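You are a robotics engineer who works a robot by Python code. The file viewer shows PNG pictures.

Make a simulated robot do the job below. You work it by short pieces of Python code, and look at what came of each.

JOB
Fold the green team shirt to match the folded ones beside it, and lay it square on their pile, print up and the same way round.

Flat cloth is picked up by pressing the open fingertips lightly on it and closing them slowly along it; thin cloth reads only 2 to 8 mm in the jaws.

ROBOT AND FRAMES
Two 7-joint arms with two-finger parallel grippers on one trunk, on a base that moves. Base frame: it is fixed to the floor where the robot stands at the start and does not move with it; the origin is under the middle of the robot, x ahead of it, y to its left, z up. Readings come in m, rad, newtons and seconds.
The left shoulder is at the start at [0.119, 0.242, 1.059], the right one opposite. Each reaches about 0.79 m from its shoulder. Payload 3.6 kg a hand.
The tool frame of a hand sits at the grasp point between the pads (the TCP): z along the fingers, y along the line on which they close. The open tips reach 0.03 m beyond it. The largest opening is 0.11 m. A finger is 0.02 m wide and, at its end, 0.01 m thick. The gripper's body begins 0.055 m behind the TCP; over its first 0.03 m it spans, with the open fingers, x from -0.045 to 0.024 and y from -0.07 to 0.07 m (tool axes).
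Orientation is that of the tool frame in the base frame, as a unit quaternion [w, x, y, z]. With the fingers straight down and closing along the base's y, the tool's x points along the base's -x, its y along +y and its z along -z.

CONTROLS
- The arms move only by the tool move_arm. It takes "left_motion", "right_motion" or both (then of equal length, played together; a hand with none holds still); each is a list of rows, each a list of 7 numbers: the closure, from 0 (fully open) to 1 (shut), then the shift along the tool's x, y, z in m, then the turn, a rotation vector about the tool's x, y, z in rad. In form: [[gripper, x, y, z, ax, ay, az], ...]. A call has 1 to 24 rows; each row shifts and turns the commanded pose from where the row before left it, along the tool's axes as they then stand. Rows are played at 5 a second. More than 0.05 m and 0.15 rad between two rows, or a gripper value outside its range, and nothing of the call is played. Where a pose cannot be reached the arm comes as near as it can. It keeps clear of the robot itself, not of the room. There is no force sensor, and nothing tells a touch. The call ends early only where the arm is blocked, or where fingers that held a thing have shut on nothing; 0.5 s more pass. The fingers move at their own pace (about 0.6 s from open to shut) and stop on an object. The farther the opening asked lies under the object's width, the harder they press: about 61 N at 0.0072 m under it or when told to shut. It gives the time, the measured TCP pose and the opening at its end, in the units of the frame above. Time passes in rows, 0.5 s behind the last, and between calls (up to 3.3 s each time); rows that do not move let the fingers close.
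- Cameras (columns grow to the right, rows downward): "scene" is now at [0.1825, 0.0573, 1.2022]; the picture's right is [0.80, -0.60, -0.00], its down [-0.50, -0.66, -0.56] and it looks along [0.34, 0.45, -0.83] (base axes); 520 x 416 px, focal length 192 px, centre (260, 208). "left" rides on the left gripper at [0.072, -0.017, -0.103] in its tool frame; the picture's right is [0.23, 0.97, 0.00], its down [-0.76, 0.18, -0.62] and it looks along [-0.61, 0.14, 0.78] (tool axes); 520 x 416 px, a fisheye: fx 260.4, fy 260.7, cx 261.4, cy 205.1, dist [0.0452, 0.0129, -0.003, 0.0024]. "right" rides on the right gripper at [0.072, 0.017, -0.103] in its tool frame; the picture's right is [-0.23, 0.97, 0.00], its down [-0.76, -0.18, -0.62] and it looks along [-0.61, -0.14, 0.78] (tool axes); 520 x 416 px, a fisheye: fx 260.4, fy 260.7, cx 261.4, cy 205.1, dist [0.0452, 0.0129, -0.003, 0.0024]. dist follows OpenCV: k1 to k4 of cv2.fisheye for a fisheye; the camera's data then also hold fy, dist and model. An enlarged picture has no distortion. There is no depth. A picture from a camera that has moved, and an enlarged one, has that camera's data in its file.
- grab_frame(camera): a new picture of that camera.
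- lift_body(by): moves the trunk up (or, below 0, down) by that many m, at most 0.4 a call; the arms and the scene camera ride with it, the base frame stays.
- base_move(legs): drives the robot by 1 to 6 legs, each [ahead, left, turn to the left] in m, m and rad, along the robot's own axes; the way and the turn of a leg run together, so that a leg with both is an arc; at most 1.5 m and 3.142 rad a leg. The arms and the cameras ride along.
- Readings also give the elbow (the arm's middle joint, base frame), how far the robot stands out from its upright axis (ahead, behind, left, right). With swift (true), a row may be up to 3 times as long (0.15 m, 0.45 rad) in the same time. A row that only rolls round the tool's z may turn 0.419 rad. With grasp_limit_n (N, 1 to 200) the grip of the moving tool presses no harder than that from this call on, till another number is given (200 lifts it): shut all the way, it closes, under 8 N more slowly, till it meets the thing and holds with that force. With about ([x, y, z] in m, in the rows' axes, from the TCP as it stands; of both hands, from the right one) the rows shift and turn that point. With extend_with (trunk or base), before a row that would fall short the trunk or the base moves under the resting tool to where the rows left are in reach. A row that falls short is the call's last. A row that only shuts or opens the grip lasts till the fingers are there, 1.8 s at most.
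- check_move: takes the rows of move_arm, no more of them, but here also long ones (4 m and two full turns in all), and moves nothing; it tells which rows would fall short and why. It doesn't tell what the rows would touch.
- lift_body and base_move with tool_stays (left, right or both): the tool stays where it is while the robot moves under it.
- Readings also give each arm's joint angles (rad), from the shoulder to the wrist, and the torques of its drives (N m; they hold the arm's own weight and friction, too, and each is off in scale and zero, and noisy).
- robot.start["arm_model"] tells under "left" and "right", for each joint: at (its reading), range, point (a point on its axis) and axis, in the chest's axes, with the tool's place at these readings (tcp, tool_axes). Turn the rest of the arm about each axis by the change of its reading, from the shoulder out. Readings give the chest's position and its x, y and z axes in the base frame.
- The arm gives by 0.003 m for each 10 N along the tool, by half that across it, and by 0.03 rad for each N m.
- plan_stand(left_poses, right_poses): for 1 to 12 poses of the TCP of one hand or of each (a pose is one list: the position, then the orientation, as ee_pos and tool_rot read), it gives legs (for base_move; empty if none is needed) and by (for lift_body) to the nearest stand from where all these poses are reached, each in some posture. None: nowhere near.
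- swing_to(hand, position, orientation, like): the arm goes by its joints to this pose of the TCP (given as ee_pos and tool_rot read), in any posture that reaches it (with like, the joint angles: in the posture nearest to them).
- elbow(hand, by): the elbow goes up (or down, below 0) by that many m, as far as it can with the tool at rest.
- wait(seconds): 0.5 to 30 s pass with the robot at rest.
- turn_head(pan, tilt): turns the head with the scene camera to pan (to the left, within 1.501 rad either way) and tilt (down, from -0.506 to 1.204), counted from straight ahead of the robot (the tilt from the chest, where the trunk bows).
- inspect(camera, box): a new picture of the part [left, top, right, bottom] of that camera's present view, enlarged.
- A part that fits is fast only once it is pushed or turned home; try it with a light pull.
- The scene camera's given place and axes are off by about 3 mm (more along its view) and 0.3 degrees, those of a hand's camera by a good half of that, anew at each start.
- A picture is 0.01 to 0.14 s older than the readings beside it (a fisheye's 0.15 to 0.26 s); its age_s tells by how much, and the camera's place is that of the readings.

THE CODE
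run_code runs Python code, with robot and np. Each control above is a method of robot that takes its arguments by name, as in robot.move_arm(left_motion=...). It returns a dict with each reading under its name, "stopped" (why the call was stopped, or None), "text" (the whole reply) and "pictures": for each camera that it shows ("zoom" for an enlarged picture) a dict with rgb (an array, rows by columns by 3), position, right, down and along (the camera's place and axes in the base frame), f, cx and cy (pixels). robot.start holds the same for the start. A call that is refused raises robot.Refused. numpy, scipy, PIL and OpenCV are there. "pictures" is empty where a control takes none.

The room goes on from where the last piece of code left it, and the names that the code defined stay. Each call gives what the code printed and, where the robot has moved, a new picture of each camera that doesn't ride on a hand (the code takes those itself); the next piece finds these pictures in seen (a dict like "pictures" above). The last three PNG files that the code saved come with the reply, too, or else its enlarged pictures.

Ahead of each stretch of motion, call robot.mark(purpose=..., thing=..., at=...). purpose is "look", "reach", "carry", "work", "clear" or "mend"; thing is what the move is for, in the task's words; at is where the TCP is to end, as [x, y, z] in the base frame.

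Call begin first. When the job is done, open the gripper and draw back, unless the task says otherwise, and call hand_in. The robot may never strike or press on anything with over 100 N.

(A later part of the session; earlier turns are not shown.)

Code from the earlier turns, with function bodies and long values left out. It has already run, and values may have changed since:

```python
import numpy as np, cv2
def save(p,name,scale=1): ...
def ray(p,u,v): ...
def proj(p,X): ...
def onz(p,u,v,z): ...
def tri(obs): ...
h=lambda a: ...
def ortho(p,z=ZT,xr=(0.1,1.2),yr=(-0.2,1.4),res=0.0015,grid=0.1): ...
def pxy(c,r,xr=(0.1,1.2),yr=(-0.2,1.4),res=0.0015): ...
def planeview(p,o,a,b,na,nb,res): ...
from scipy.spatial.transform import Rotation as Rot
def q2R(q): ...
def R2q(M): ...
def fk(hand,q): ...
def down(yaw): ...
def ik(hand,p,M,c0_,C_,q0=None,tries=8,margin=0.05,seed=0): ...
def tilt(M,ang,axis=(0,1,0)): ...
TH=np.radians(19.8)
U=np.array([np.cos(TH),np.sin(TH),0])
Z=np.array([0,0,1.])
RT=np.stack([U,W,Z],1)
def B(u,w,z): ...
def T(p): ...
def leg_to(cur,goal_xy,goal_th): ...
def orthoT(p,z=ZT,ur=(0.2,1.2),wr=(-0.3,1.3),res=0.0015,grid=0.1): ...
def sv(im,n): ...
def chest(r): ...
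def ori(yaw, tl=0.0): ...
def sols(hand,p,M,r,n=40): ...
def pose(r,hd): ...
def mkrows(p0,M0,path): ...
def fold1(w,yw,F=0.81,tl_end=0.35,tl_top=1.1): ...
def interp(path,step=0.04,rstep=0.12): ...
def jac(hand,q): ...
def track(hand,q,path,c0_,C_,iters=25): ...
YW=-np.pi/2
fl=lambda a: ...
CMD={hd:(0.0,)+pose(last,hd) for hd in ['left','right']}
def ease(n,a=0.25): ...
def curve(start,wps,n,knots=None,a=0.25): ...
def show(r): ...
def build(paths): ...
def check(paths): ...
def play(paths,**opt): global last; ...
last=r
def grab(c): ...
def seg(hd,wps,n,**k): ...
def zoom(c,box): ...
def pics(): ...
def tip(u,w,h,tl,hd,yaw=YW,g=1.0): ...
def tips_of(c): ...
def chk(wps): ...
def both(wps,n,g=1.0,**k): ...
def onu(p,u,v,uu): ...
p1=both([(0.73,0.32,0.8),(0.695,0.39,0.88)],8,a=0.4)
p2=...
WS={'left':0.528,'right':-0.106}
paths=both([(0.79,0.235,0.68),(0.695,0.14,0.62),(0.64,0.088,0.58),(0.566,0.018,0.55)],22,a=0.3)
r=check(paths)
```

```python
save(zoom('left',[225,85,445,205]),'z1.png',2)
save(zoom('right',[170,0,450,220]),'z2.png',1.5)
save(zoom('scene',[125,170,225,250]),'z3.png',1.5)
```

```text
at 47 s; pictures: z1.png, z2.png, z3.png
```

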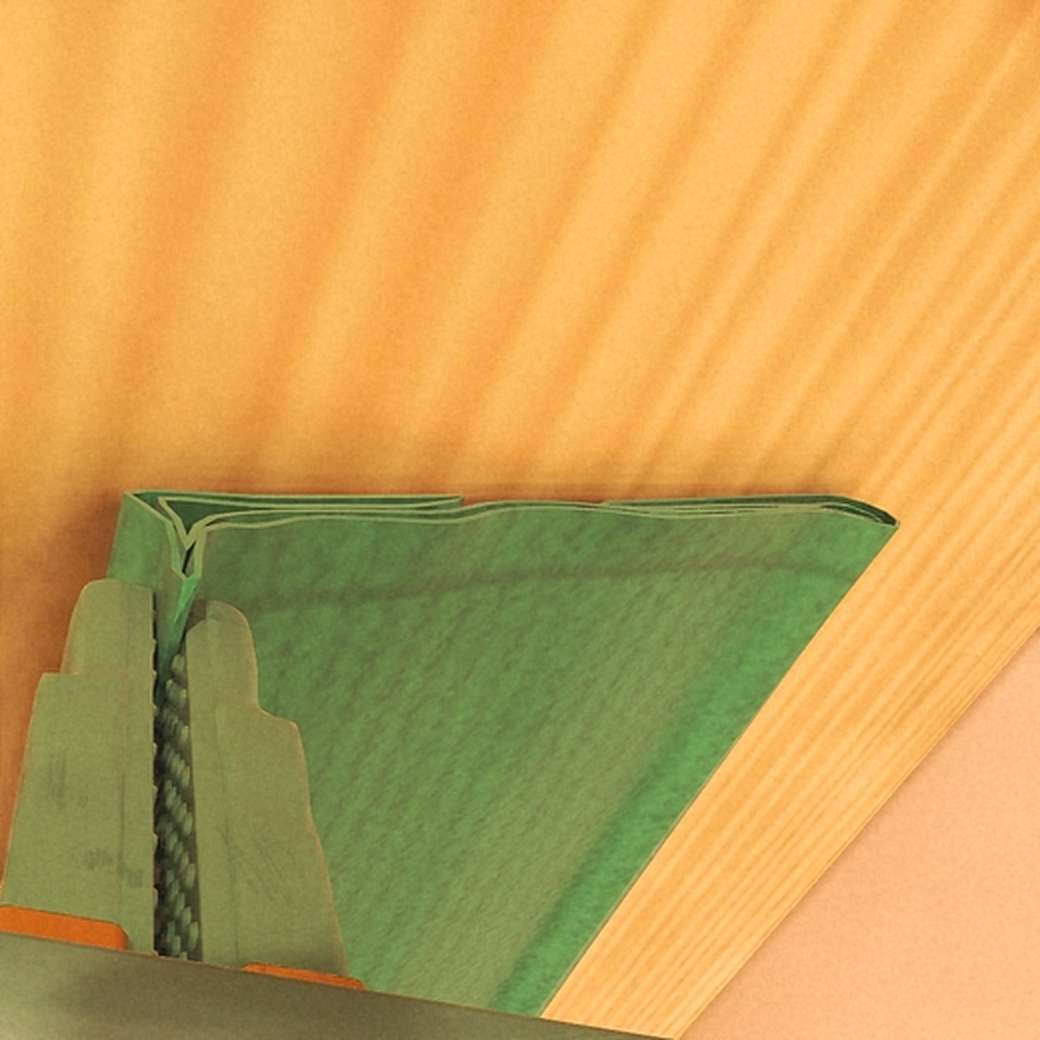

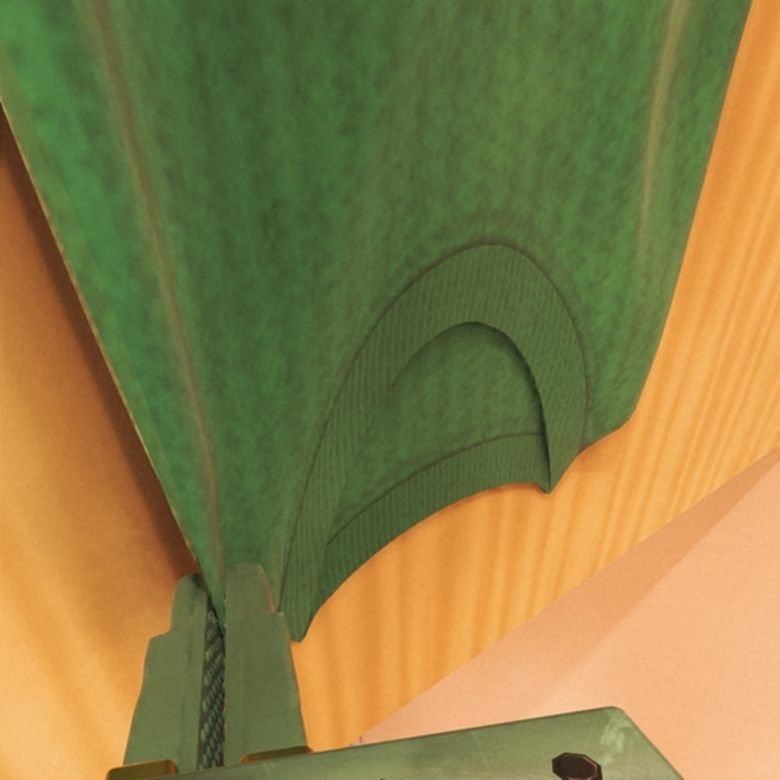

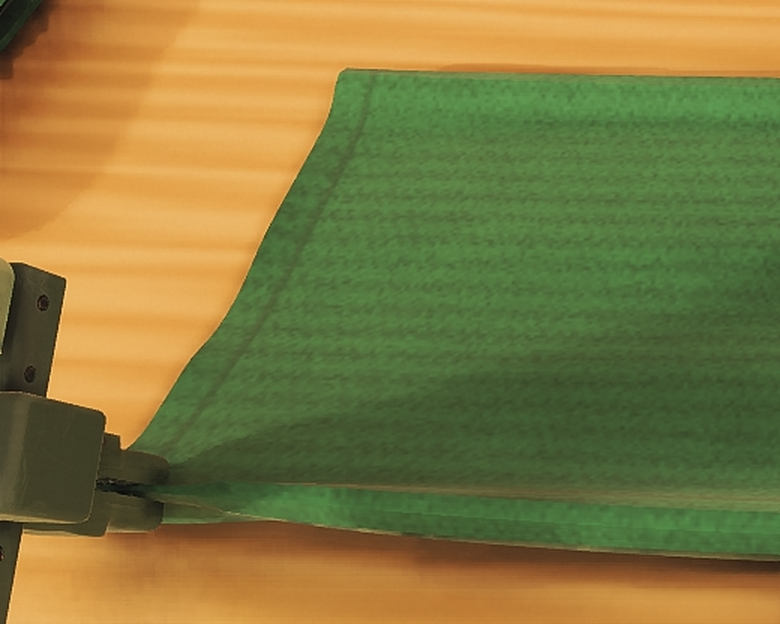

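```python
paths={}
for hd in WS:
    w=WS[hd]
    paths[hd]=[tip(0.562,w,0.014,0.55,hd,g=1.0),tip(0.556,w,0.016,0.55,hd,g=0.84),tip(0.552,w,0.019,0.55,hd,g=0.74),tip(0.548,w,0.024,0.54,hd,g=0.7)]
    paths[hd]+=curve(paths[hd][-1],[tip(0.535,w,0.05,0.48,hd,g=0.62),tip(0.53,w,0.12,0.25,hd,g=0.5)],6,a=0.3)
r=check(paths)
if 'every row' in r['text']:
    robot.mark(purpose='clear',thing='green team shirt',at=fl(paths['right'][-1][1]))
    play(paths)
    pl=grab('left'); pr=grab('right'); sv(np.hstack([pl['rgb'],pr['rgb']]),'hands.png')
    ps=grab('scene'); zz=zoom('scene',[120,110,400,334]); save(zz,'scene.png',2)
    sv(orthoT(zz,z=0.785,ur=(0.45,0.95),wr=(-0.3,0.7),res=0.001,grid=0.05),'o2.png')
```

```text
left_motion 10 max step 0.022 0.070
right_motion 10 max step 0.022 0.070
check: every row is in reach
left_motion 10 max step 0.022 0.070
right_motion 10 max step 0.022 0.070
t 49.6 stopped None
left T [0.521 0.528 0.934] cmd [0.523 0.528 0.934] rot err 0.004 grip 0.0562 q [1.838, 1.229, -1.342, 2.164, -2.288, 1.951, 1.836] tau [7.14, -0.06, 6.69, -0.19, -0.1, -0.21, 0.08]
right T [ 0.522 -0.106  0.928] cmd [ 0.523 -0.106  0.927] rot err 0.004 grip 0.0538 q [1.719, 1.272, -1.229, 2.213, -2.328, 1.977, -1.281] tau [8.72, 2.71, 5.78, -0.24, -0.36, -0.24, 0.01]
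base [0.041 0.207] 1.5 chest [0.142 0.208 1.064]
{"left joints allow a turn about the tool's z of": [4.887, -1.222], "right joints allow a turn about the tool's z of": [4.712, -1.745]}
at 50 s; pictures: scene, hands.png, scene.png, o2.png
```

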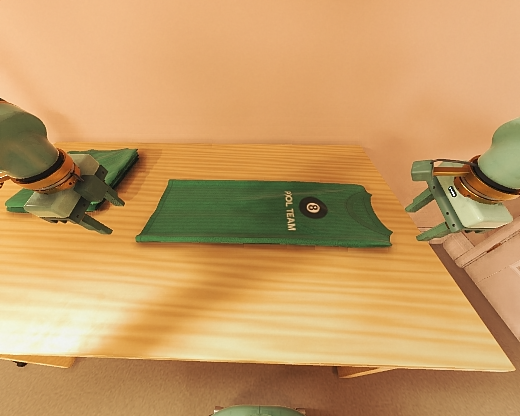

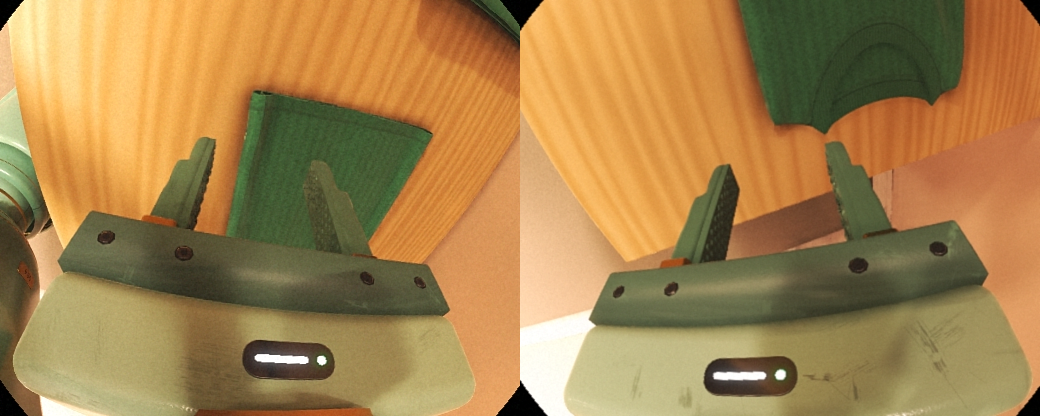

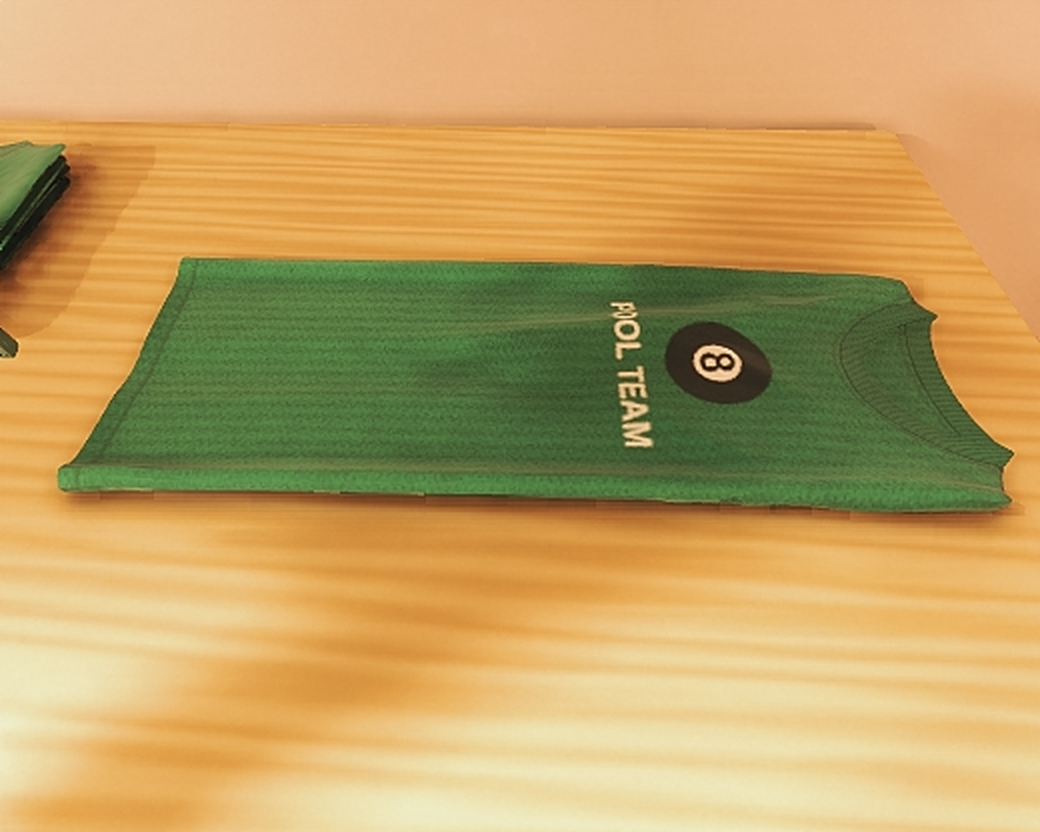

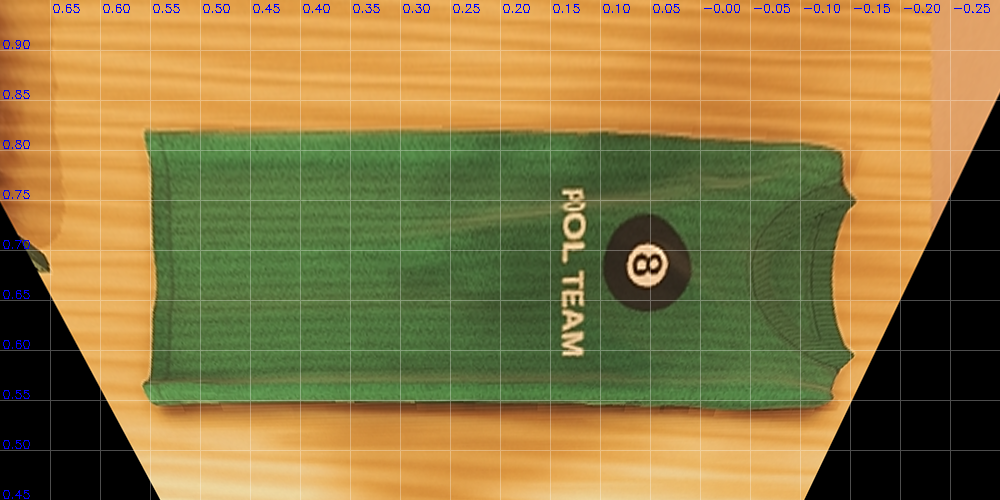

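```python
sv(np.hstack([orthoT(pl,z=0.785,ur=(0.5,0.87),wr=(0.3,0.6),res=0.0006,grid=0.05),orthoT(pr,z=0.785,ur=(0.5,0.87),wr=(-0.2,0.1),res=0.0006,grid=0.05)]),'o1.png')
save(zoom('left',[225,70,445,170]),'z1.png',1.5)
# emulate the arms for the pick-up and the placing from several stands
x,y,th=last['robot x, y, heading']; cb,Cb=chest(last)
Rb=Rot.from_euler('z',th).as_matrix(); cl=Rb.T@(cb-np.array([x,y,0])); Cl=Rb.T@Cb
def stand(u,w,yaw):
    Rn=Rot.from_euler('z',TH+yaw).as_matrix(); return B(u,w,0)+Rn@cl, Rn@Cl
qn={hd:np.array(last[hd+'_joint angles']) for hd in WS}
for (ub,wb,yb) in [(0.06,0.207,20),(0.06,0.2,24),(0.05,0.18,24),(0.06,0.25,15)]:
    cs,Cs=stand(ub,wb,np.radians(yb)); line=[]
    for hd,u in [('left',0.575),('right',0.785)]:
        pa=interp([(0,B(0.55,0.2+(0.3 if hd=='left' else -0.2),0.95),ori(YW)),(0,B(u,0.198,0.9),ori(0)),(0,B(u,0.198,0.81),ori(0)),(0,B(u,0.198,0.95),ori(0)),(0,B(u,0.198,1.17),ori(0))])
        o=track(hd,qn[hd],pa,cs,Cs,iters=12)
        line.append(hd+' '+' '.join('%.3f:%.2f/%d'%(a[0],a[1],a[2]) for a in o[-14::2]))
    print(ub,wb,yb); print('\n'.join(line))
```

```text
0.06 0.207 20
left 0.049:0.02/2 0.061:0.02/2 0.060:0.02/2 0.046:0.02/2 0.046:0.02/2 0.071:0.02/2 0.129:0.02/2
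right 0.000:0.07/7 0.000:0.14/7 0.000:0.14/7 0.000:0.07/7 0.016:0.02/7 0.064:0.02/7 0.133:0.02/7
0.06 0.2 24
left 0.073:0.02/2 0.072:0.02/2 0.072:0.02/2 0.075:0.02/2 0.096:0.02/2 0.115:0.02/2 0.172:0.02/2
right 0.000:0.12/7 0.000:0.20/7 0.000:0.20/7 0.000:0.13/7 0.003:0.02/7 0.042:0.02/7 0.128:0.02/7
0.05 0.18 24
left 0.057:0.02/2 0.057:0.02/2 0.056:0.02/2 0.059:0.02/2 0.078:0.02/2 0.102:0.02/2 0.169:0.02/2
right 0.000:0.08/7 0.000:0.15/7 0.000:0.15/7 0.000:0.08/7 0.014:0.02/7 0.063:0.02/7 0.129:0.02/7
0.06 0.25 15
left 0.064:0.02/2 0.078:0.02/2 0.077:0.02/2 0.060:0.02/2 0.049:0.02/2 0.075:0.02/2 0.132:0.02/2
right 0.008:0.02/7 0.000:0.05/7 0.000:0.05/7 0.009:0.02/7 0.036:0.02/7 0.095:0.02/7 0.144:0.02/7
at 50 s; pictures: o1.png, z1.png
```

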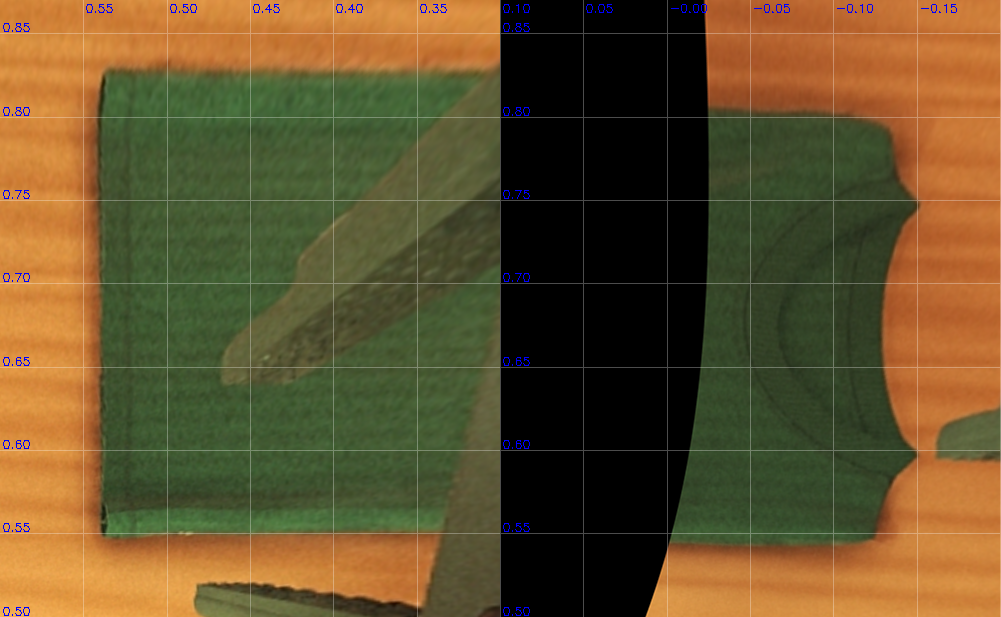

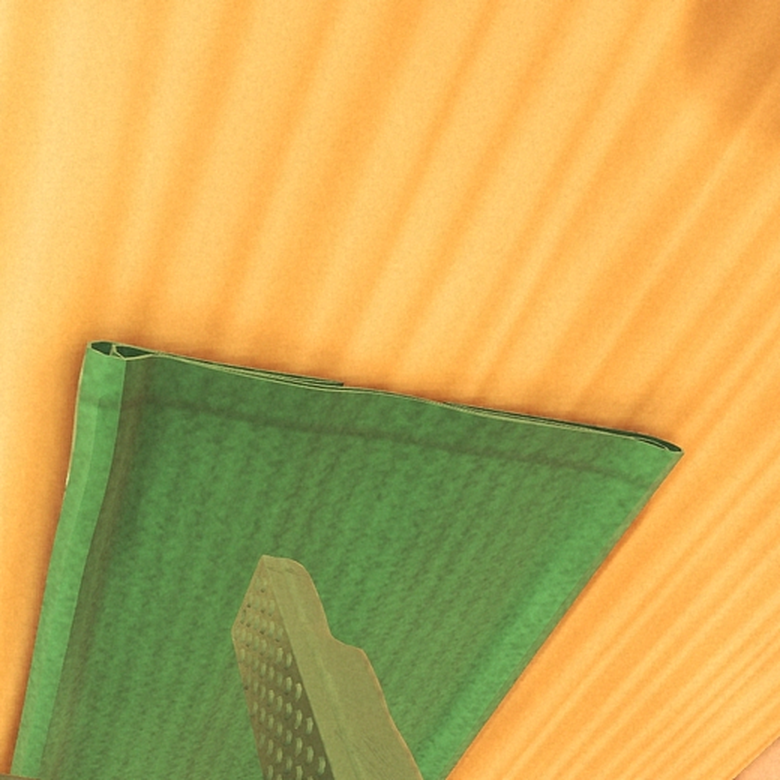

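```python
Y2=-np.pi; Y3=-1.5*np.pi
qend={}
for (ub,wb,yb) in [(0.06,0.207,20),(0.06,0.2,24),(0.05,0.18,24),(0.06,0.25,15),(0.06,0.2,15)]:
    cs,Cs=stand(ub,wb,np.radians(yb)); line=[]
    for hd,u in [('left',0.575),('right',0.785)]:
        pa=interp([(0,B(0.55,0.2+(0.3 if hd=='left' else -0.2),0.95),ori(YW)),(0,B(u,0.198,0.9),ori(Y2)),(0,B(u,0.198,0.81),ori(Y2)),(0,B(u,0.198,0.95),ori(Y2)),(0,B(u,0.198,1.17),ori(Y2))])
        o=track(hd,qn[hd],pa,cs,Cs,iters=12)
        line.append(hd+' '+' '.join('%.3f:%.2f/%d'%(a[0],a[1],a[2]) for a in o[-14::2]+o[-1:])+str(o[-11][3])+str(o[-11][4]))
    print(ub,wb,yb); print('\n'.join(line))
```

```text
0.06 0.207 20
left 0.007:0.02/2 0.009:0.02/2 0.007:0.02/2 0.007:0.02/2 0.020:0.02/2 0.054:0.02/2 0.127:0.02/2 0.168:0.02/2[ 1.792 -0.381 -1.72   0.956 -2.073  1.725  0.49 ][0.401 0.432 1.038]
right 0.000:0.58/5 0.000:0.61/5 0.000:0.64/5 0.000:0.69/5 0.000:0.72/5 0.000:0.53/4 0.015:0.02/4 0.030:0.02/4[ 1.72   0.455 -1.507  0.916 -2.239  1.817  0.233][0.565 0.011 1.022]
0.06 0.2 24
left 0.061:0.02/2 0.063:0.02/2 0.062:0.02/2 0.061:0.02/2 0.074:0.02/2 0.106:0.02/2 0.168:0.02/2 0.194:0.02/2[ 1.758 -0.381 -1.683  0.859 -2.136  1.764  0.397][0.384 0.448 1.03 ]
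right 0.000:0.55/5 0.000:0.59/5 0.000:0.62/5 0.000:0.66/5 0.000:0.70/5 0.000:0.57/6 0.003:0.16/4 0.020:0.02/4[ 1.701  0.587 -1.481  1.039 -2.258  1.829  0.287][ 0.576 -0.001  1.02 ]
0.05 0.18 24
left 0.042:0.02/2 0.044:0.02/2 0.043:0.02/2 0.042:0.02/2 0.057:0.02/2 0.095:0.02/2 0.160:0.02/2 0.178:0.02/2[ 1.767 -0.381 -1.693  0.844 -2.113  1.753  0.355][0.374 0.428 1.032]
right 0.000:0.57/5 0.000:0.61/5 0.000:0.64/5 0.000:0.68/5 0.000:0.71/5 0.000:0.50/4 0.016:0.02/4 0.031:0.02/4[ 1.718  0.492 -1.499  0.899 -2.239  1.816  0.248][0.567 0.008 1.022]
0.06 0.25 15
left 0.007:0.02/2 0.008:0.02/2 0.007:0.02/2 0.007:0.02/2 0.021:0.02/2 0.056:0.02/2 0.129:0.02/2 0.170:0.02/2[ 1.792 -0.381 -1.721  0.946 -2.071  1.725  0.566][0.419 0.445 1.038]
right 0.000:0.58/5 0.000:0.62/5 0.000:0.65/5 0.000:0.69/5 0.000:0.69/4 0.000:0.33/4 0.022:0.27/4 0.037:0.27/4[ 1.728  0.382 -1.516  0.831 -2.229  1.811  0.138][0.548 0.034 1.023]
0.06 0.2 15
left 0.000:0.18/2 0.000:0.18/2 0.000:0.18/2 0.000:0.18/2 0.000:0.17/2 0.000:0.12/2 0.018:0.02/2 0.087:0.02/2[ 1.816 -0.227 -1.733  1.156 -2.058  1.698  0.611][0.427 0.443 1.044]
right 0.000:0.61/5 0.000:0.63/2 0.000:0.63/2 0.000:0.62/2 0.000:0.45/4 0.010:0.02/4 0.032:0.02/4 0.046:0.02/4[ 1.742  0.209 -1.54   0.64  -2.203  1.797  0.127][0.545 0.038 1.026]
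at 50 s; pictures: none, as the robot has not moved
```

```python
def hp(u,w,z,yaw,tl=0.0,g=1.0):
    # fingertip place; yaw of the hand; tl>0 leans the fingers toward the side that ends up 'ahead'
    M=RT@Rot.from_euler('z',yaw-YW).as_matrix()@tilt(down(YW),tl)
    return (g,B(u,w,z)-0.03*M[:,2],M)
def pair(uc,wc,z,yaw,tlL,tlR,half=0.108,g=1.0,dz={'left':0.004,'right':-0.003}):
    e=np.array([-np.sin(yaw-YW),np.cos(yaw-YW)])   # from the right hand to the left one
    return {'left':hp(uc+half*e[0],wc+half*e[1],z+dz['left'],yaw,tlL,g),'right':hp(uc-half*e[0],wc-half*e[1],z+dz['right'],yaw,tlR,g)}
for (ub,wb,yb) in [(0.06,0.2,-15),(0.075,0.2,-12),(0.075,0.2,-15),(0.075,0.22,-12),(0.075,0.18,-17)]:
    cs,Cs=stand(ub,wb,np.radians(yb))
    wp=[pair(0.68,0.198,0.87,Y2,0,0),pair(0.68,0.198,0.78,Y2,0,0),pair(0.68,0.198,0.93,Y2,0.2,-0.15),pair(0.665,0.198,1.08,Y2,0.5,-0.3),pair(0.63,0.198,1.15,Y2+0.3,0.7,-0.1),pair(0.6,0.15,1.17,Y2+0.9,0.9,0.5),pair(0.6,0.1,1.17,YW+np.radians(yb),1.1,1.1)]
    print(ub,wb,yb)
    for hd in WS:
        q=qn[hd]; line=[]
        prev=(0,B(0.55,0.2+(0.25 if hd=='left' else -0.25),0.95),ori(YW))
        for w_ in wp:
            o=track(hd,q,interp([prev,w_[hd]]),cs,Cs,iters=12); q=o[-1][3]; prev=w_[hd]
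            line.append('%.3f:%.2f/%d(q4 %.2f)'%(o[-1][0],o[-1][1],o[-1][2],q[3]))
        print('  ',hd,' '.join(line))
im=planeview(pl,B(-0.1,0.21,1.2),U,-Z,300,400,0.002)
for x in np.arange(-0.1,0.5,0.05):
    c=int((x+0.1)/0.002+0.5); cv2.line(im,(c,0),(c,600),(0,0,255),1); cv2.putText(im,'%.2f'%x,(c+2,12),0,0.25,(0,0,255),1)
for zz_ in np.arange(0.5,1.2,0.1):
    c=int((1.2-zz_)/0.002+0.5); cv2.line(im,(0,c),(300,c),(0,0,255),1); cv2.putText(im,'%.1f'%zz_,(2,c-2),0,0.4,(0,0,255),1)
sv(cv2.resize(im,None,fx=2,fy=2),'prof.png')
zt_=zoom('left',[0,110,110,330]); save(zt_,'z1.png',1.5)
```

```text
0.06 0.2 -15
   left 0.000:0.62/4(q4 0.66) 0.000:0.60/4(q4 0.63) 0.000:0.72/4(q4 0.76) 0.000:0.64/4(q4 0.68) 0.000:0.74/1(q4 1.22) 0.000:0.59/4(q4 1.93) 0.000:0.24/5(q4 2.19)
   right 0.000:0.17/2(q4 1.17) 0.000:0.17/2(q4 1.15) 0.000:0.27/2(q4 1.23) 0.000:0.31/2(q4 1.12) 0.000:0.25/2(q4 0.92) 0.000:0.25/1(q4 1.41) 0.000:0.33/5(q4 2.06)
0.075 0.2 -12
   left 0.000:0.56/2(q4 0.67) 0.000:0.56/2(q4 0.65) 0.000:0.69/2(q4 0.77) 0.000:0.67/4(q4 0.71) 0.000:0.75/1(q4 1.24) 0.000:0.58/4(q4 1.93) 0.000:0.25/5(q4 2.19)
   right 0.000:0.28/2(q4 1.34) 0.000:0.28/2(q4 1.32) 0.000:0.38/2(q4 1.40) 0.000:0.42/2(q4 1.29) 0.000:0.37/2(q4 1.11) 0.000:0.23/1(q4 1.53) 0.000:0.33/5(q4 2.15)
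0.075 0.2 -15
   left 0.000:0.70/2(q4 0.83) 0.000:0.70/2(q4 0.81) 0.000:0.82/2(q4 0.91) 0.000:0.76/1(q4 0.84) 0.000:0.75/1(q4 1.31) 0.000:0.54/4(q4 1.97) 0.000:0.25/5(q4 2.22)
   right 0.000:0.20/2(q4 1.26) 0.000:0.20/2(q4 1.24) 0.000:0.29/2(q4 1.32) 0.000:0.34/2(q4 1.21) 0.000:0.29/2(q4 1.02) 0.000:0.24/1(q4 1.47) 0.000:0.34/5(q4 2.10)
0.075 0.22 -12
   left 0.000:0.47/2(q4 0.55) 0.000:0.46/2(q4 0.52) 0.000:0.62/2(q4 0.70) 0.000:0.62/4(q4 0.65) 0.000:0.76/1(q4 1.23) 0.000:0.60/4(q4 1.92) 0.000:0.25/5(q4 2.14)
   right 0.000:0.35/2(q4 1.40) 0.000:0.35/2(q4 1.38) 0.000:0.44/2(q4 1.45) 0.000:0.47/2(q4 1.34) 0.000:0.43/2(q4 1.16) 0.000:0.23/1(q4 1.57) 0.000:0.33/5(q4 2.17)
0.075 0.18 -17
   left 0.000:0.79/5(q4 0.98) 0.000:0.79/5(q4 0.96) 0.000:0.92/5(q4 1.03) 0.000:0.76/1(q4 0.94) 0.000:0.74/1(q4 1.35) 0.000:0.50/4(q4 2.01) 0.000:0.23/4(q4 2.28)
   right 0.000:0.08/2(q4 1.13) 0.000:0.07/2(q4 1.10) 0.000:0.18/2(q4 1.20) 0.000:0.22/2(q4 1.09) 0.000:0.17/2(q4 0.88) 0.000:0.24/1(q4 1.38) 0.000:0.32/1(q4 2.04)
at 50 s; pictures: prof.png, z1.png
```

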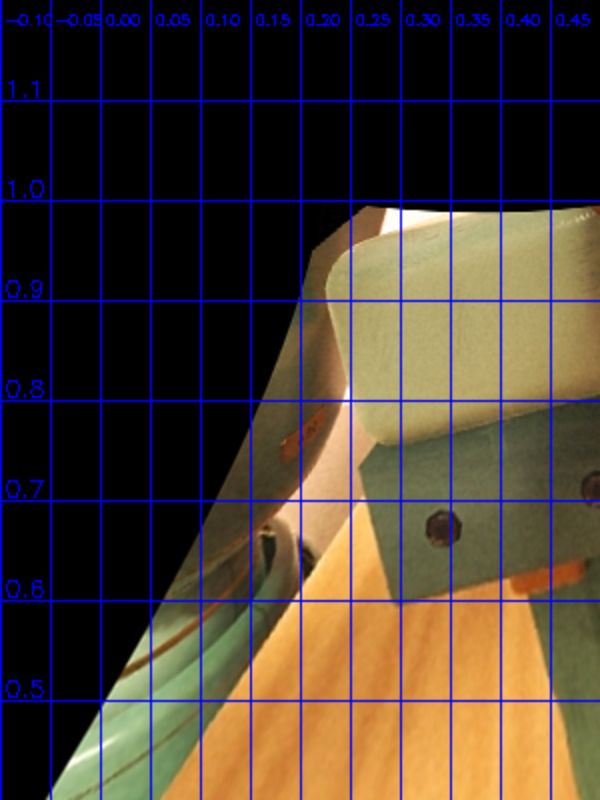

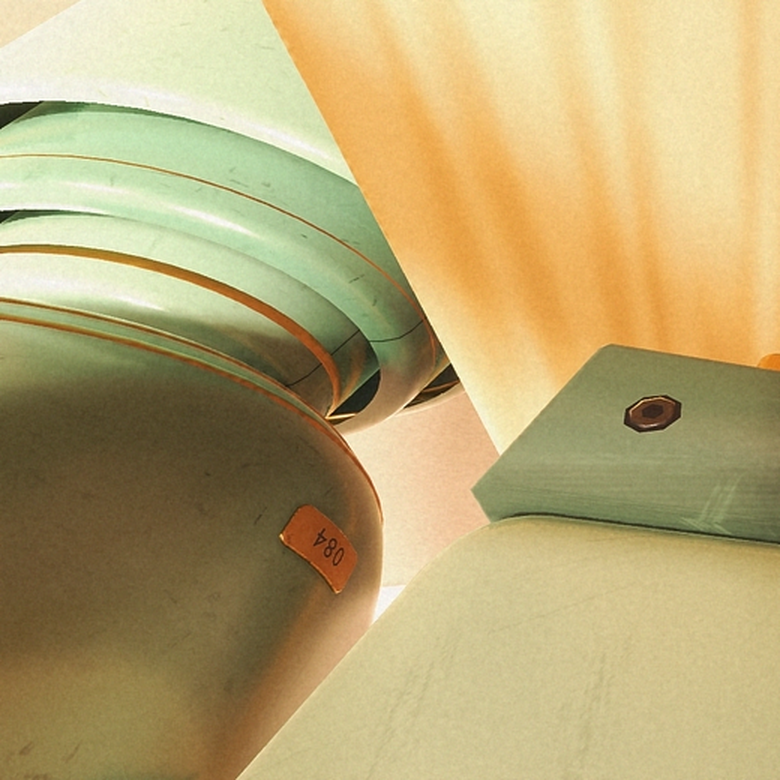

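```python
def base_pose(r):
    x,y,th=r['robot x, y, heading']; return np.array([x,y,0.]),Rot.from_euler('z',th).as_matrix()
def from_stand(c,ub,wb,yb,r):
    o,Rb=base_pose(r); Rn=Rot.from_euler('z',TH+yb).as_matrix(); A=Rb@Rn.T
    return (c[0],o+A@(c[1]-B(ub,wb,0)),A@c[2])
ST=(0.07,0.205,np.radians(-14))
UC=0.680; WC=0.197; HALF=0.113; G0=0.43
pre=pair(UC,WC,0.87,Y2,0,0,half=HALF,g=G0)
paths={hd:seg(hd,[from_stand(pre[hd],*ST,last)],16,a=0.25) for hd in WS}
print({hd:T(paths[hd][-1][1]) for hd in WS})
r=check(paths)
if 'every row' in r['text']:
    robot.mark(purpose='reach',thing='green team shirt (both edges at its middle)',at=fl(pair(UC,WC,0.785,Y2,0,0,half=HALF)['left'][1]))
    play(paths)
    save(grab('scene'),'scene.png',2)
```

```text
{'left': array([0.74 , 0.392, 0.904]), 'right': array([0.522, 0.332, 0.897])}
left_motion 16 max step 0.020 0.103
right_motion 16 max step 0.034 0.103
check: every row is in reach
left_motion 16 max step 0.020 0.103
right_motion 16 max step 0.034 0.103
t 53.3 stopped None
left T [0.74  0.393 0.904] cmd [0.74  0.392 0.904] rot err 0.008 grip 0.062 q [1.943, 0.19, -1.674, 0.641, -2.079, 1.944, 0.061] tau [13.5, -0.1, 4.34, -0.92, 0.09, 0.01, 0.01]
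right T [0.522 0.332 0.897] cmd [0.522 0.332 0.897] rot err 0.004 grip 0.0628 q [1.782, -0.162, -1.393, 1.312, -2.436, 2.154, 0.457] tau [14.49, 0.39, 6.36, 0.06, -0.17, -0.07, -0.13]
base [0.041 0.207] 1.5 chest [0.142 0.208 1.065]
{"left joints allow a turn about the tool's z of": [3.142, -2.967], "right joints allow a turn about the tool's z of": [2.793, -3.665]}
at 53 s; pictures: scene, scene.png
```

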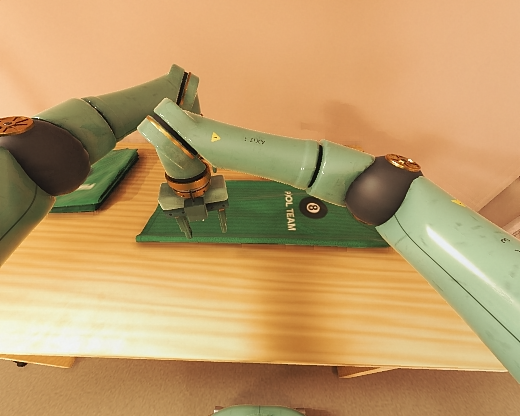

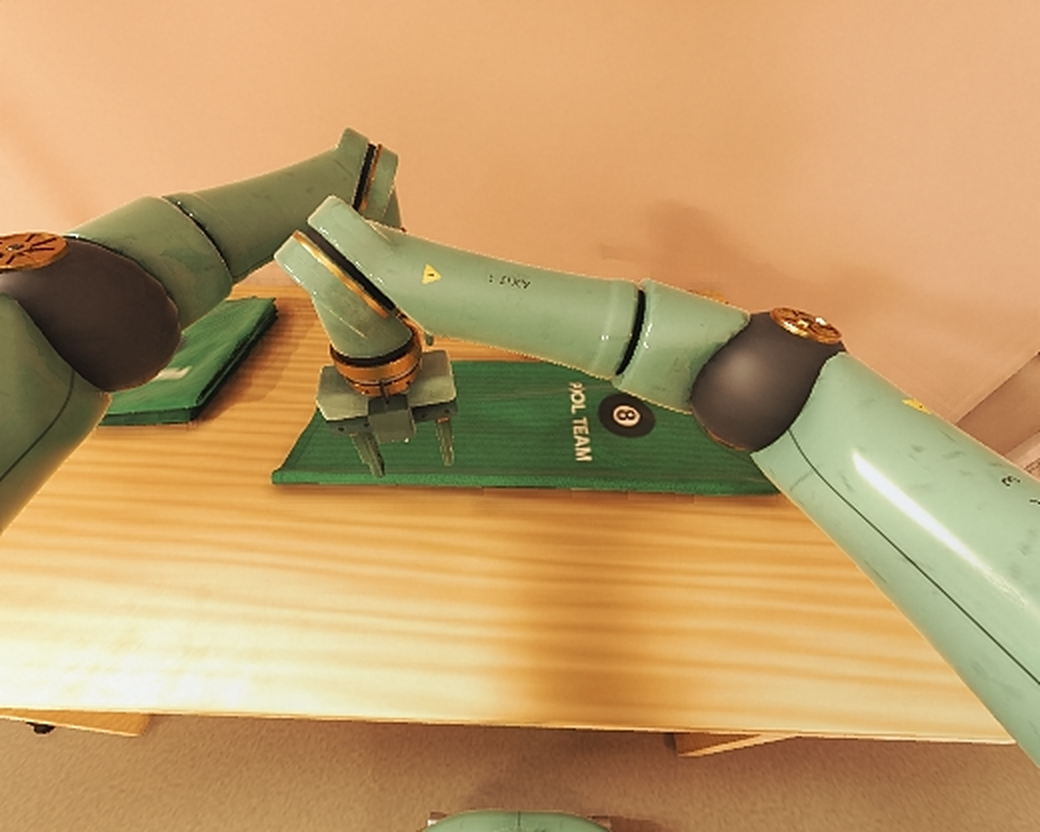

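```python
def drive(legs):
    global last
    o0,R0=base_pose(last)
    r=robot.base_move(legs=legs); last=r
    o1,R1=base_pose(r); A=R1@R0.T
    for hd in WS: CMD[hd]=(CMD[hd][0],o1+A@(CMD[hd][1]-o0),A@CMD[hd][2])
    show(r); return r
leg=leg_to(last['robot x, y, heading'],B(ST[0],ST[1],0)[:2],TH+ST[2]); print(leg)
r=drive([leg])
pl=grab('left'); pr=grab('right'); sv(np.hstack([pl['rgb'],pr['rgb']]),'hands.png')
sv(np.vstack([orthoT(pl,z=0.787,ur=(0.5,0.87),wr=(-0.2,0.6),res=0.0008,grid=0.05),orthoT(pr,z=0.787,ur=(0.5,0.87),wr=(-0.2,0.6),res=0.0008,grid=0.05)]),'o1.png')
ps=grab('scene'); zz=zoom('scene',[60,110,360,350])
sv(orthoT(zz,z=0.785,ur=(0.45,0.95),wr=(-0.3,0.7),res=0.001,grid=0.05),'o2.png')
```

```text
[0.028835724535965612, 0.0013964297555388637, -0.27077090338432885]
t 54.9 stopped None
left T [0.792 0.195 0.904] cmd [0.794 0.192 0.904] rot err 0.004 grip 0.062 q [1.943, 0.19, -1.672, 0.644, -2.079, 1.944, 0.065] tau [13.53, 0.88, 4.42, -0.28, 0.07, -0.04, 0.08]
right T [0.566 0.196 0.898] cmd [0.568 0.194 0.897] rot err 0.010 grip 0.0628 q [1.782, -0.162, -1.393, 1.311, -2.436, 2.154, 0.456] tau [15.05, 0.45, 5.91, 0.75, -0.15, 0.1, -0.06]
base [0.071 0.205] -14.4 chest [0.167 0.178 1.065]
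at 55 s; pictures: scene, hands.png, o1.png, o2.png
```

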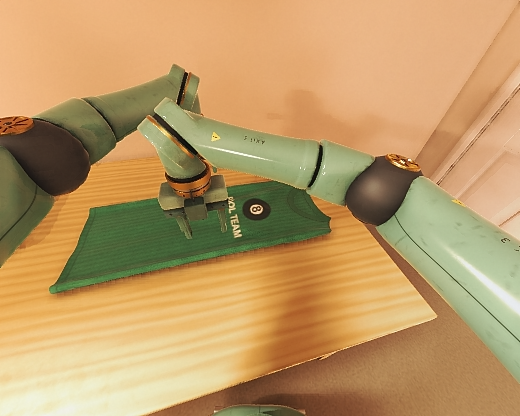

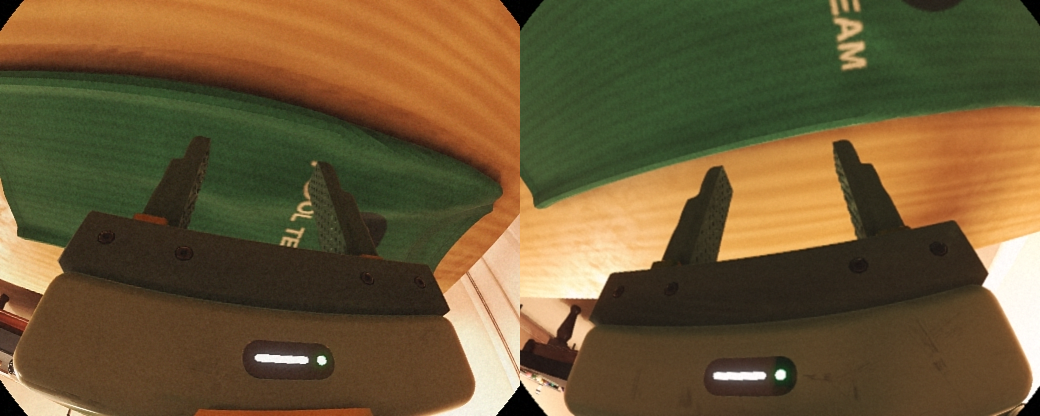

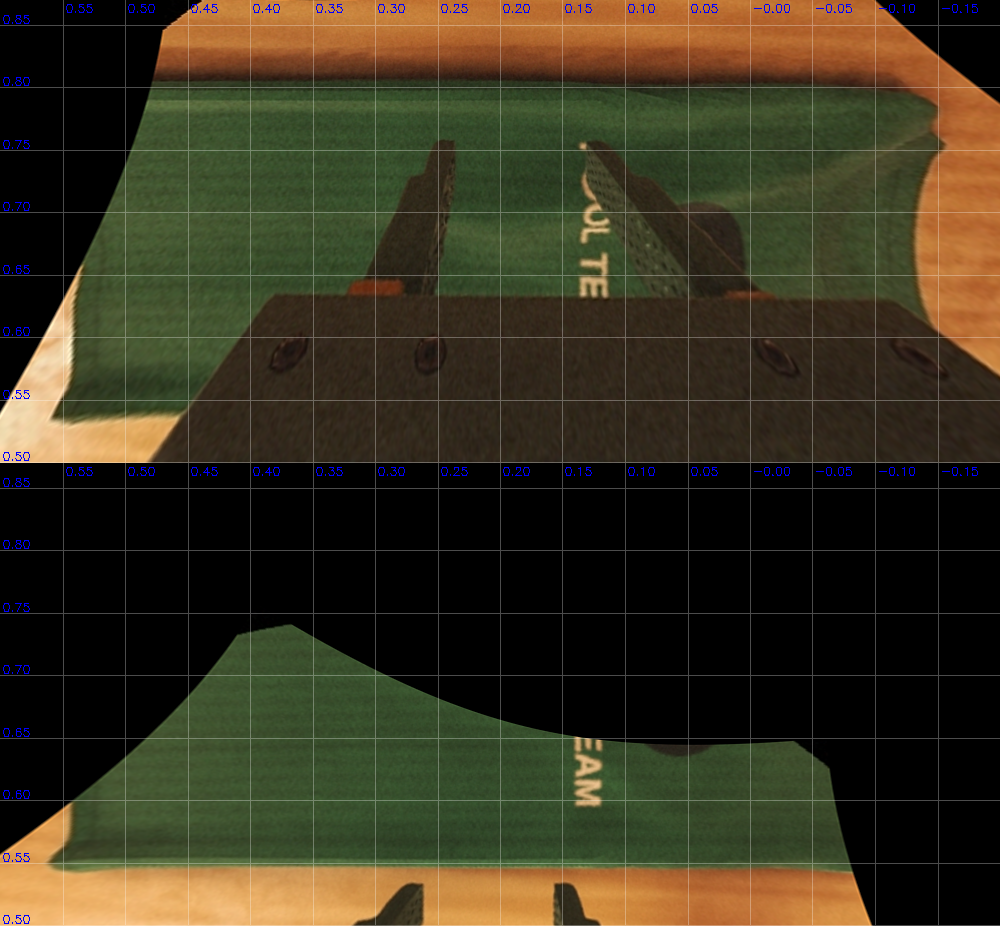

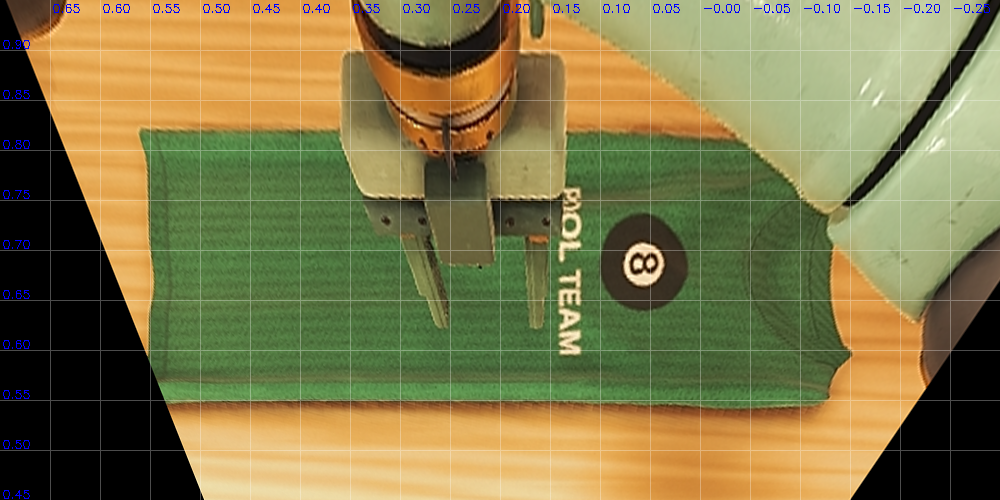

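```python
def rebase():
    for hd in WS: CMD[hd]=(CMD[hd][0],)+pose(last,hd)
rebase()
UP={'left':0.786,'right':0.568}; WC=0.197
ZD={'left':0.815,'right':0.809}
paths={hd:seg(hd,[(G0,B(UP[hd],WC,0.85),ori(Y2)),(G0,B(UP[hd],WC,ZD[hd]),ori(Y2))],8,a=0.4) for hd in WS}
r=check(paths)
if 'every row' in r['text']:
    play(paths)
    print({hd:round(last[hd+'_ee_pos'][2]-ZD[hd],4) for hd in WS})
    pics()
```

```text
left_motion 8 max step 0.017 0.002
right_motion 8 max step 0.016 0.001
check: every row is in reach
left_motion 8 max step 0.017 0.002
right_motion 8 max step 0.016 0.001
t 56.9 stopped None
left T [0.786 0.198 0.816] cmd [0.786 0.197 0.815] rot err 0.006 grip 0.062 q [1.784, 0.222, -1.642, 0.705, -2.089, 1.765, 0.187] tau [12.71, 0.99, 4.11, 0.28, 0.0, -0.12, 0.07]
right T [0.568 0.198 0.81 ] cmd [0.568 0.197 0.809] rot err 0.006 grip 0.0628 q [1.637, -0.162, -1.501, 1.278, -2.443, 1.96, 0.532] tau [12.79, -1.02, 4.39, 0.71, -0.25, -0.16, -0.09]
base [0.071 0.205] -14.4 chest [0.166 0.178 1.065]
{"left joints allow a turn about the tool's z of": [3.142, -2.967], "right joints allow a turn about the tool's z of": [2.618, -3.665]}
{'left': 0.001, 'right': 0.0014}
at 57 s; pictures: scene, hands.png, o1.png
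```

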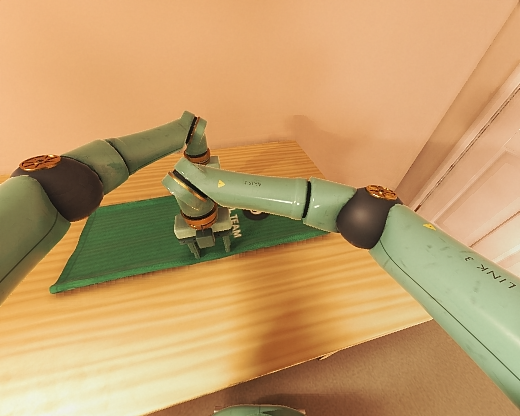

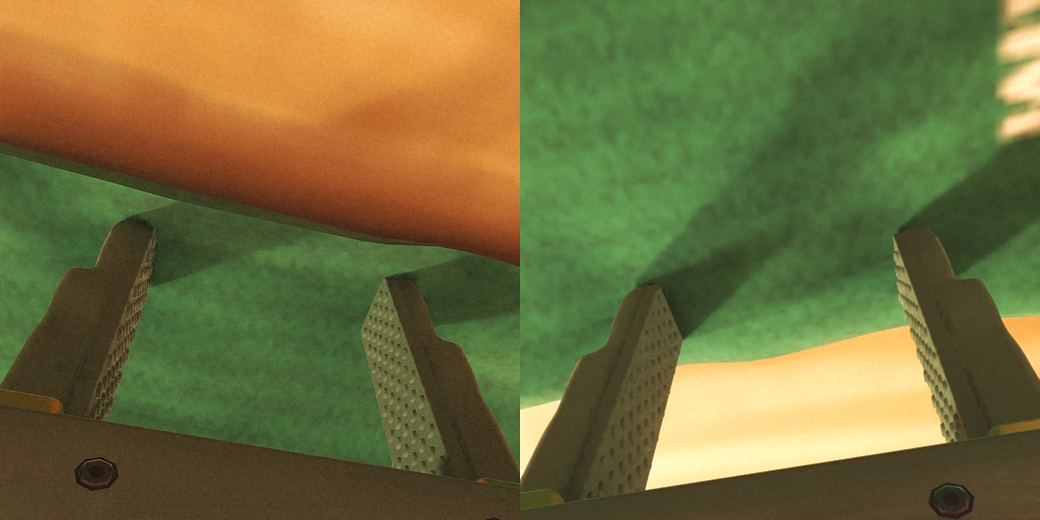

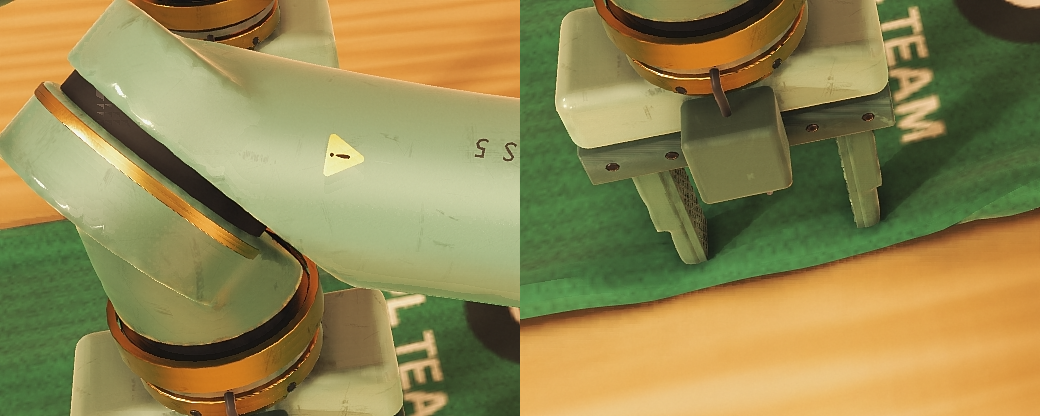

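```python
ZD={'left':0.812,'right':0.807}
play({hd:[(G0,B(UP[hd],WC,ZD[hd]),ori(Y2))] for hd in WS})
d={hd:round(last[hd+'_ee_pos'][2]-ZD[hd],4) for hd in WS}; print(d)
def close_slow():
    gs=[0.5,0.56,0.62,0.68,0.74,0.8,1.0]
    return play({hd:[(g,CMD[hd][1],CMD[hd][2]) for g in gs] for hd in CMD})
if all(0.0022<v<0.005 for v in d.values()):
    robot.mark(purpose='work',thing='green team shirt (pinch its middle for the cross fold)',at=fl(CMD['left'][1]))
    close_slow()
pics()
```

```text
left_motion 1 max step 0.003 0.000
right_motion 1 max step 0.002 0.000
t 57.3 stopped None
left T [0.786 0.197 0.816] cmd [0.786 0.197 0.812] rot err 0.006 grip 0.062 q [1.782, 0.22, -1.642, 0.7, -2.089, 1.761, 0.187] tau [10.91, -0.68, 3.79, 0.27, 0.08, -0.21, 0.0]
right T [0.568 0.198 0.81 ] cmd [0.568 0.197 0.807] rot err 0.004 grip 0.0628 q [1.637, -0.164, -1.503, 1.276, -2.443, 1.958, 0.532] tau [11.43, -0.78, 3.63, 0.37, -0.2, -0.13, -0.13]
base [0.071 0.205] -14.4 chest [0.165 0.178 1.065]
{"left joints allow a turn about the tool's z of": [3.142, -2.967], "right joints allow a turn about the tool's z of": [2.618, -3.665]}
{'left': 0.0036, 'right': 0.0032}
left_motion 7 max step 0.000 0.000
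right_motion 7 max step 0.000 0.000
t 64.8 stopped None
left T [0.786 0.197 0.816] cmd [0.786 0.197 0.812] rot err 0.009 grip 0.0062 q [1.782, 0.229, -1.641, 0.723, -2.094, 1.754, 0.211] tau [10.83, -0.51, 3.63, 0.7, 0.14, -0.12, 0.06]
right T [0.568 0.198 0.81 ] cmd [0.568 0.197 0.807] rot err 0.008 grip 0.0074 q [1.641, -0.166, -1.506, 1.276, -2.445, 1.96, 0.536] tau [11.39, -0.52, 3.88, 0.63, -0.15, 0.02, -0.04]
base [0.071 0.205] -14.4 chest [0.165 0.178 1.065]
{"left joints allow a turn about the tool's z of": [3.142, -2.967], "right joints allow a turn about the tool's z of": [2.618, -3.665]}
at 65 s; pictures: scene, hands.png, o1.png
```

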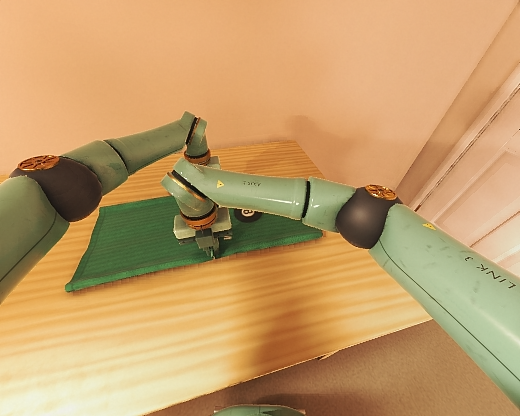

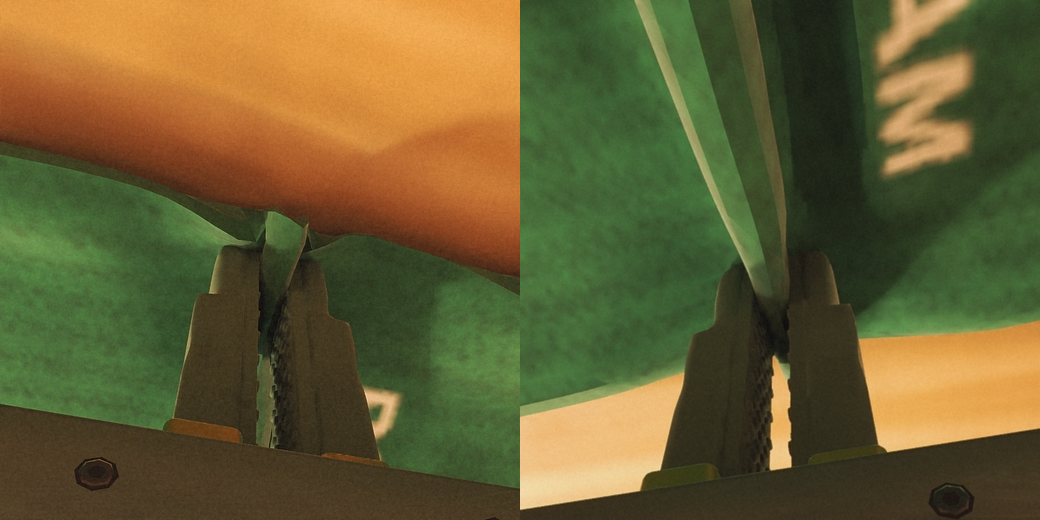

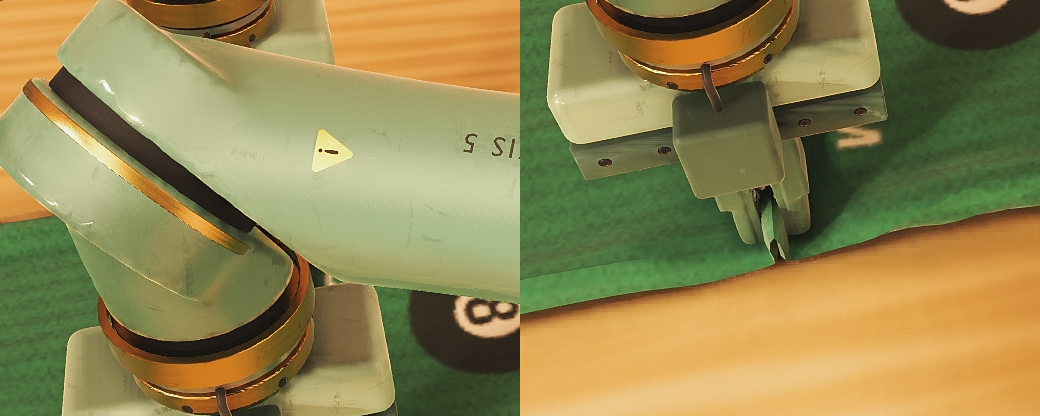

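```python
UC=0.677; HALF=0.109
DZ={'left':0.003,'right':-0.003}   # told height offsets of the two hands; z below is the tips' height with 0.783 = on the table
def pr_(uc,wc,z,yaw,tlL,tlR,g=1.0,half=None): return pair(uc,wc,z,yaw,tlL,tlR,half=half or HALF,g=g,dz=DZ)
def chk2(wps):
    kw={hd+'_motion':mkrows(CMD[hd][1],CMD[hd][2],[w_[hd] for w_ in wps]) for hd in WS}
    return robot.check_move(**kw)['text']
for tl,tr,ue in [(0.5,0,0.665),(0.5,-0.15,0.665),(0.4,0,0.65),(0.6,0,0.66),(0.6,-0.25,0.66)]:
    wp=[pr_(UC,WC,0.83,Y2,0,0),pr_(UC,WC,0.95,Y2,tl*0.4,tr*0.4),pr_((UC+ue)/2,WC,1.05,Y2,tl*0.8,tr*0.8),pr_(ue,WC,1.12,Y2,tl,tr)]
    print(tl,tr,ue,chk2(wp))
```

```text
0.5 0 0.665 every row is in reach
0.5 -0.15 0.665 every row is in reach
0.4 0 0.65 every row is in reach
0.6 0 0.66 every row is in reach
0.6 -0.25 0.66 every row is in reach
at 65 s; pictures: scene
```

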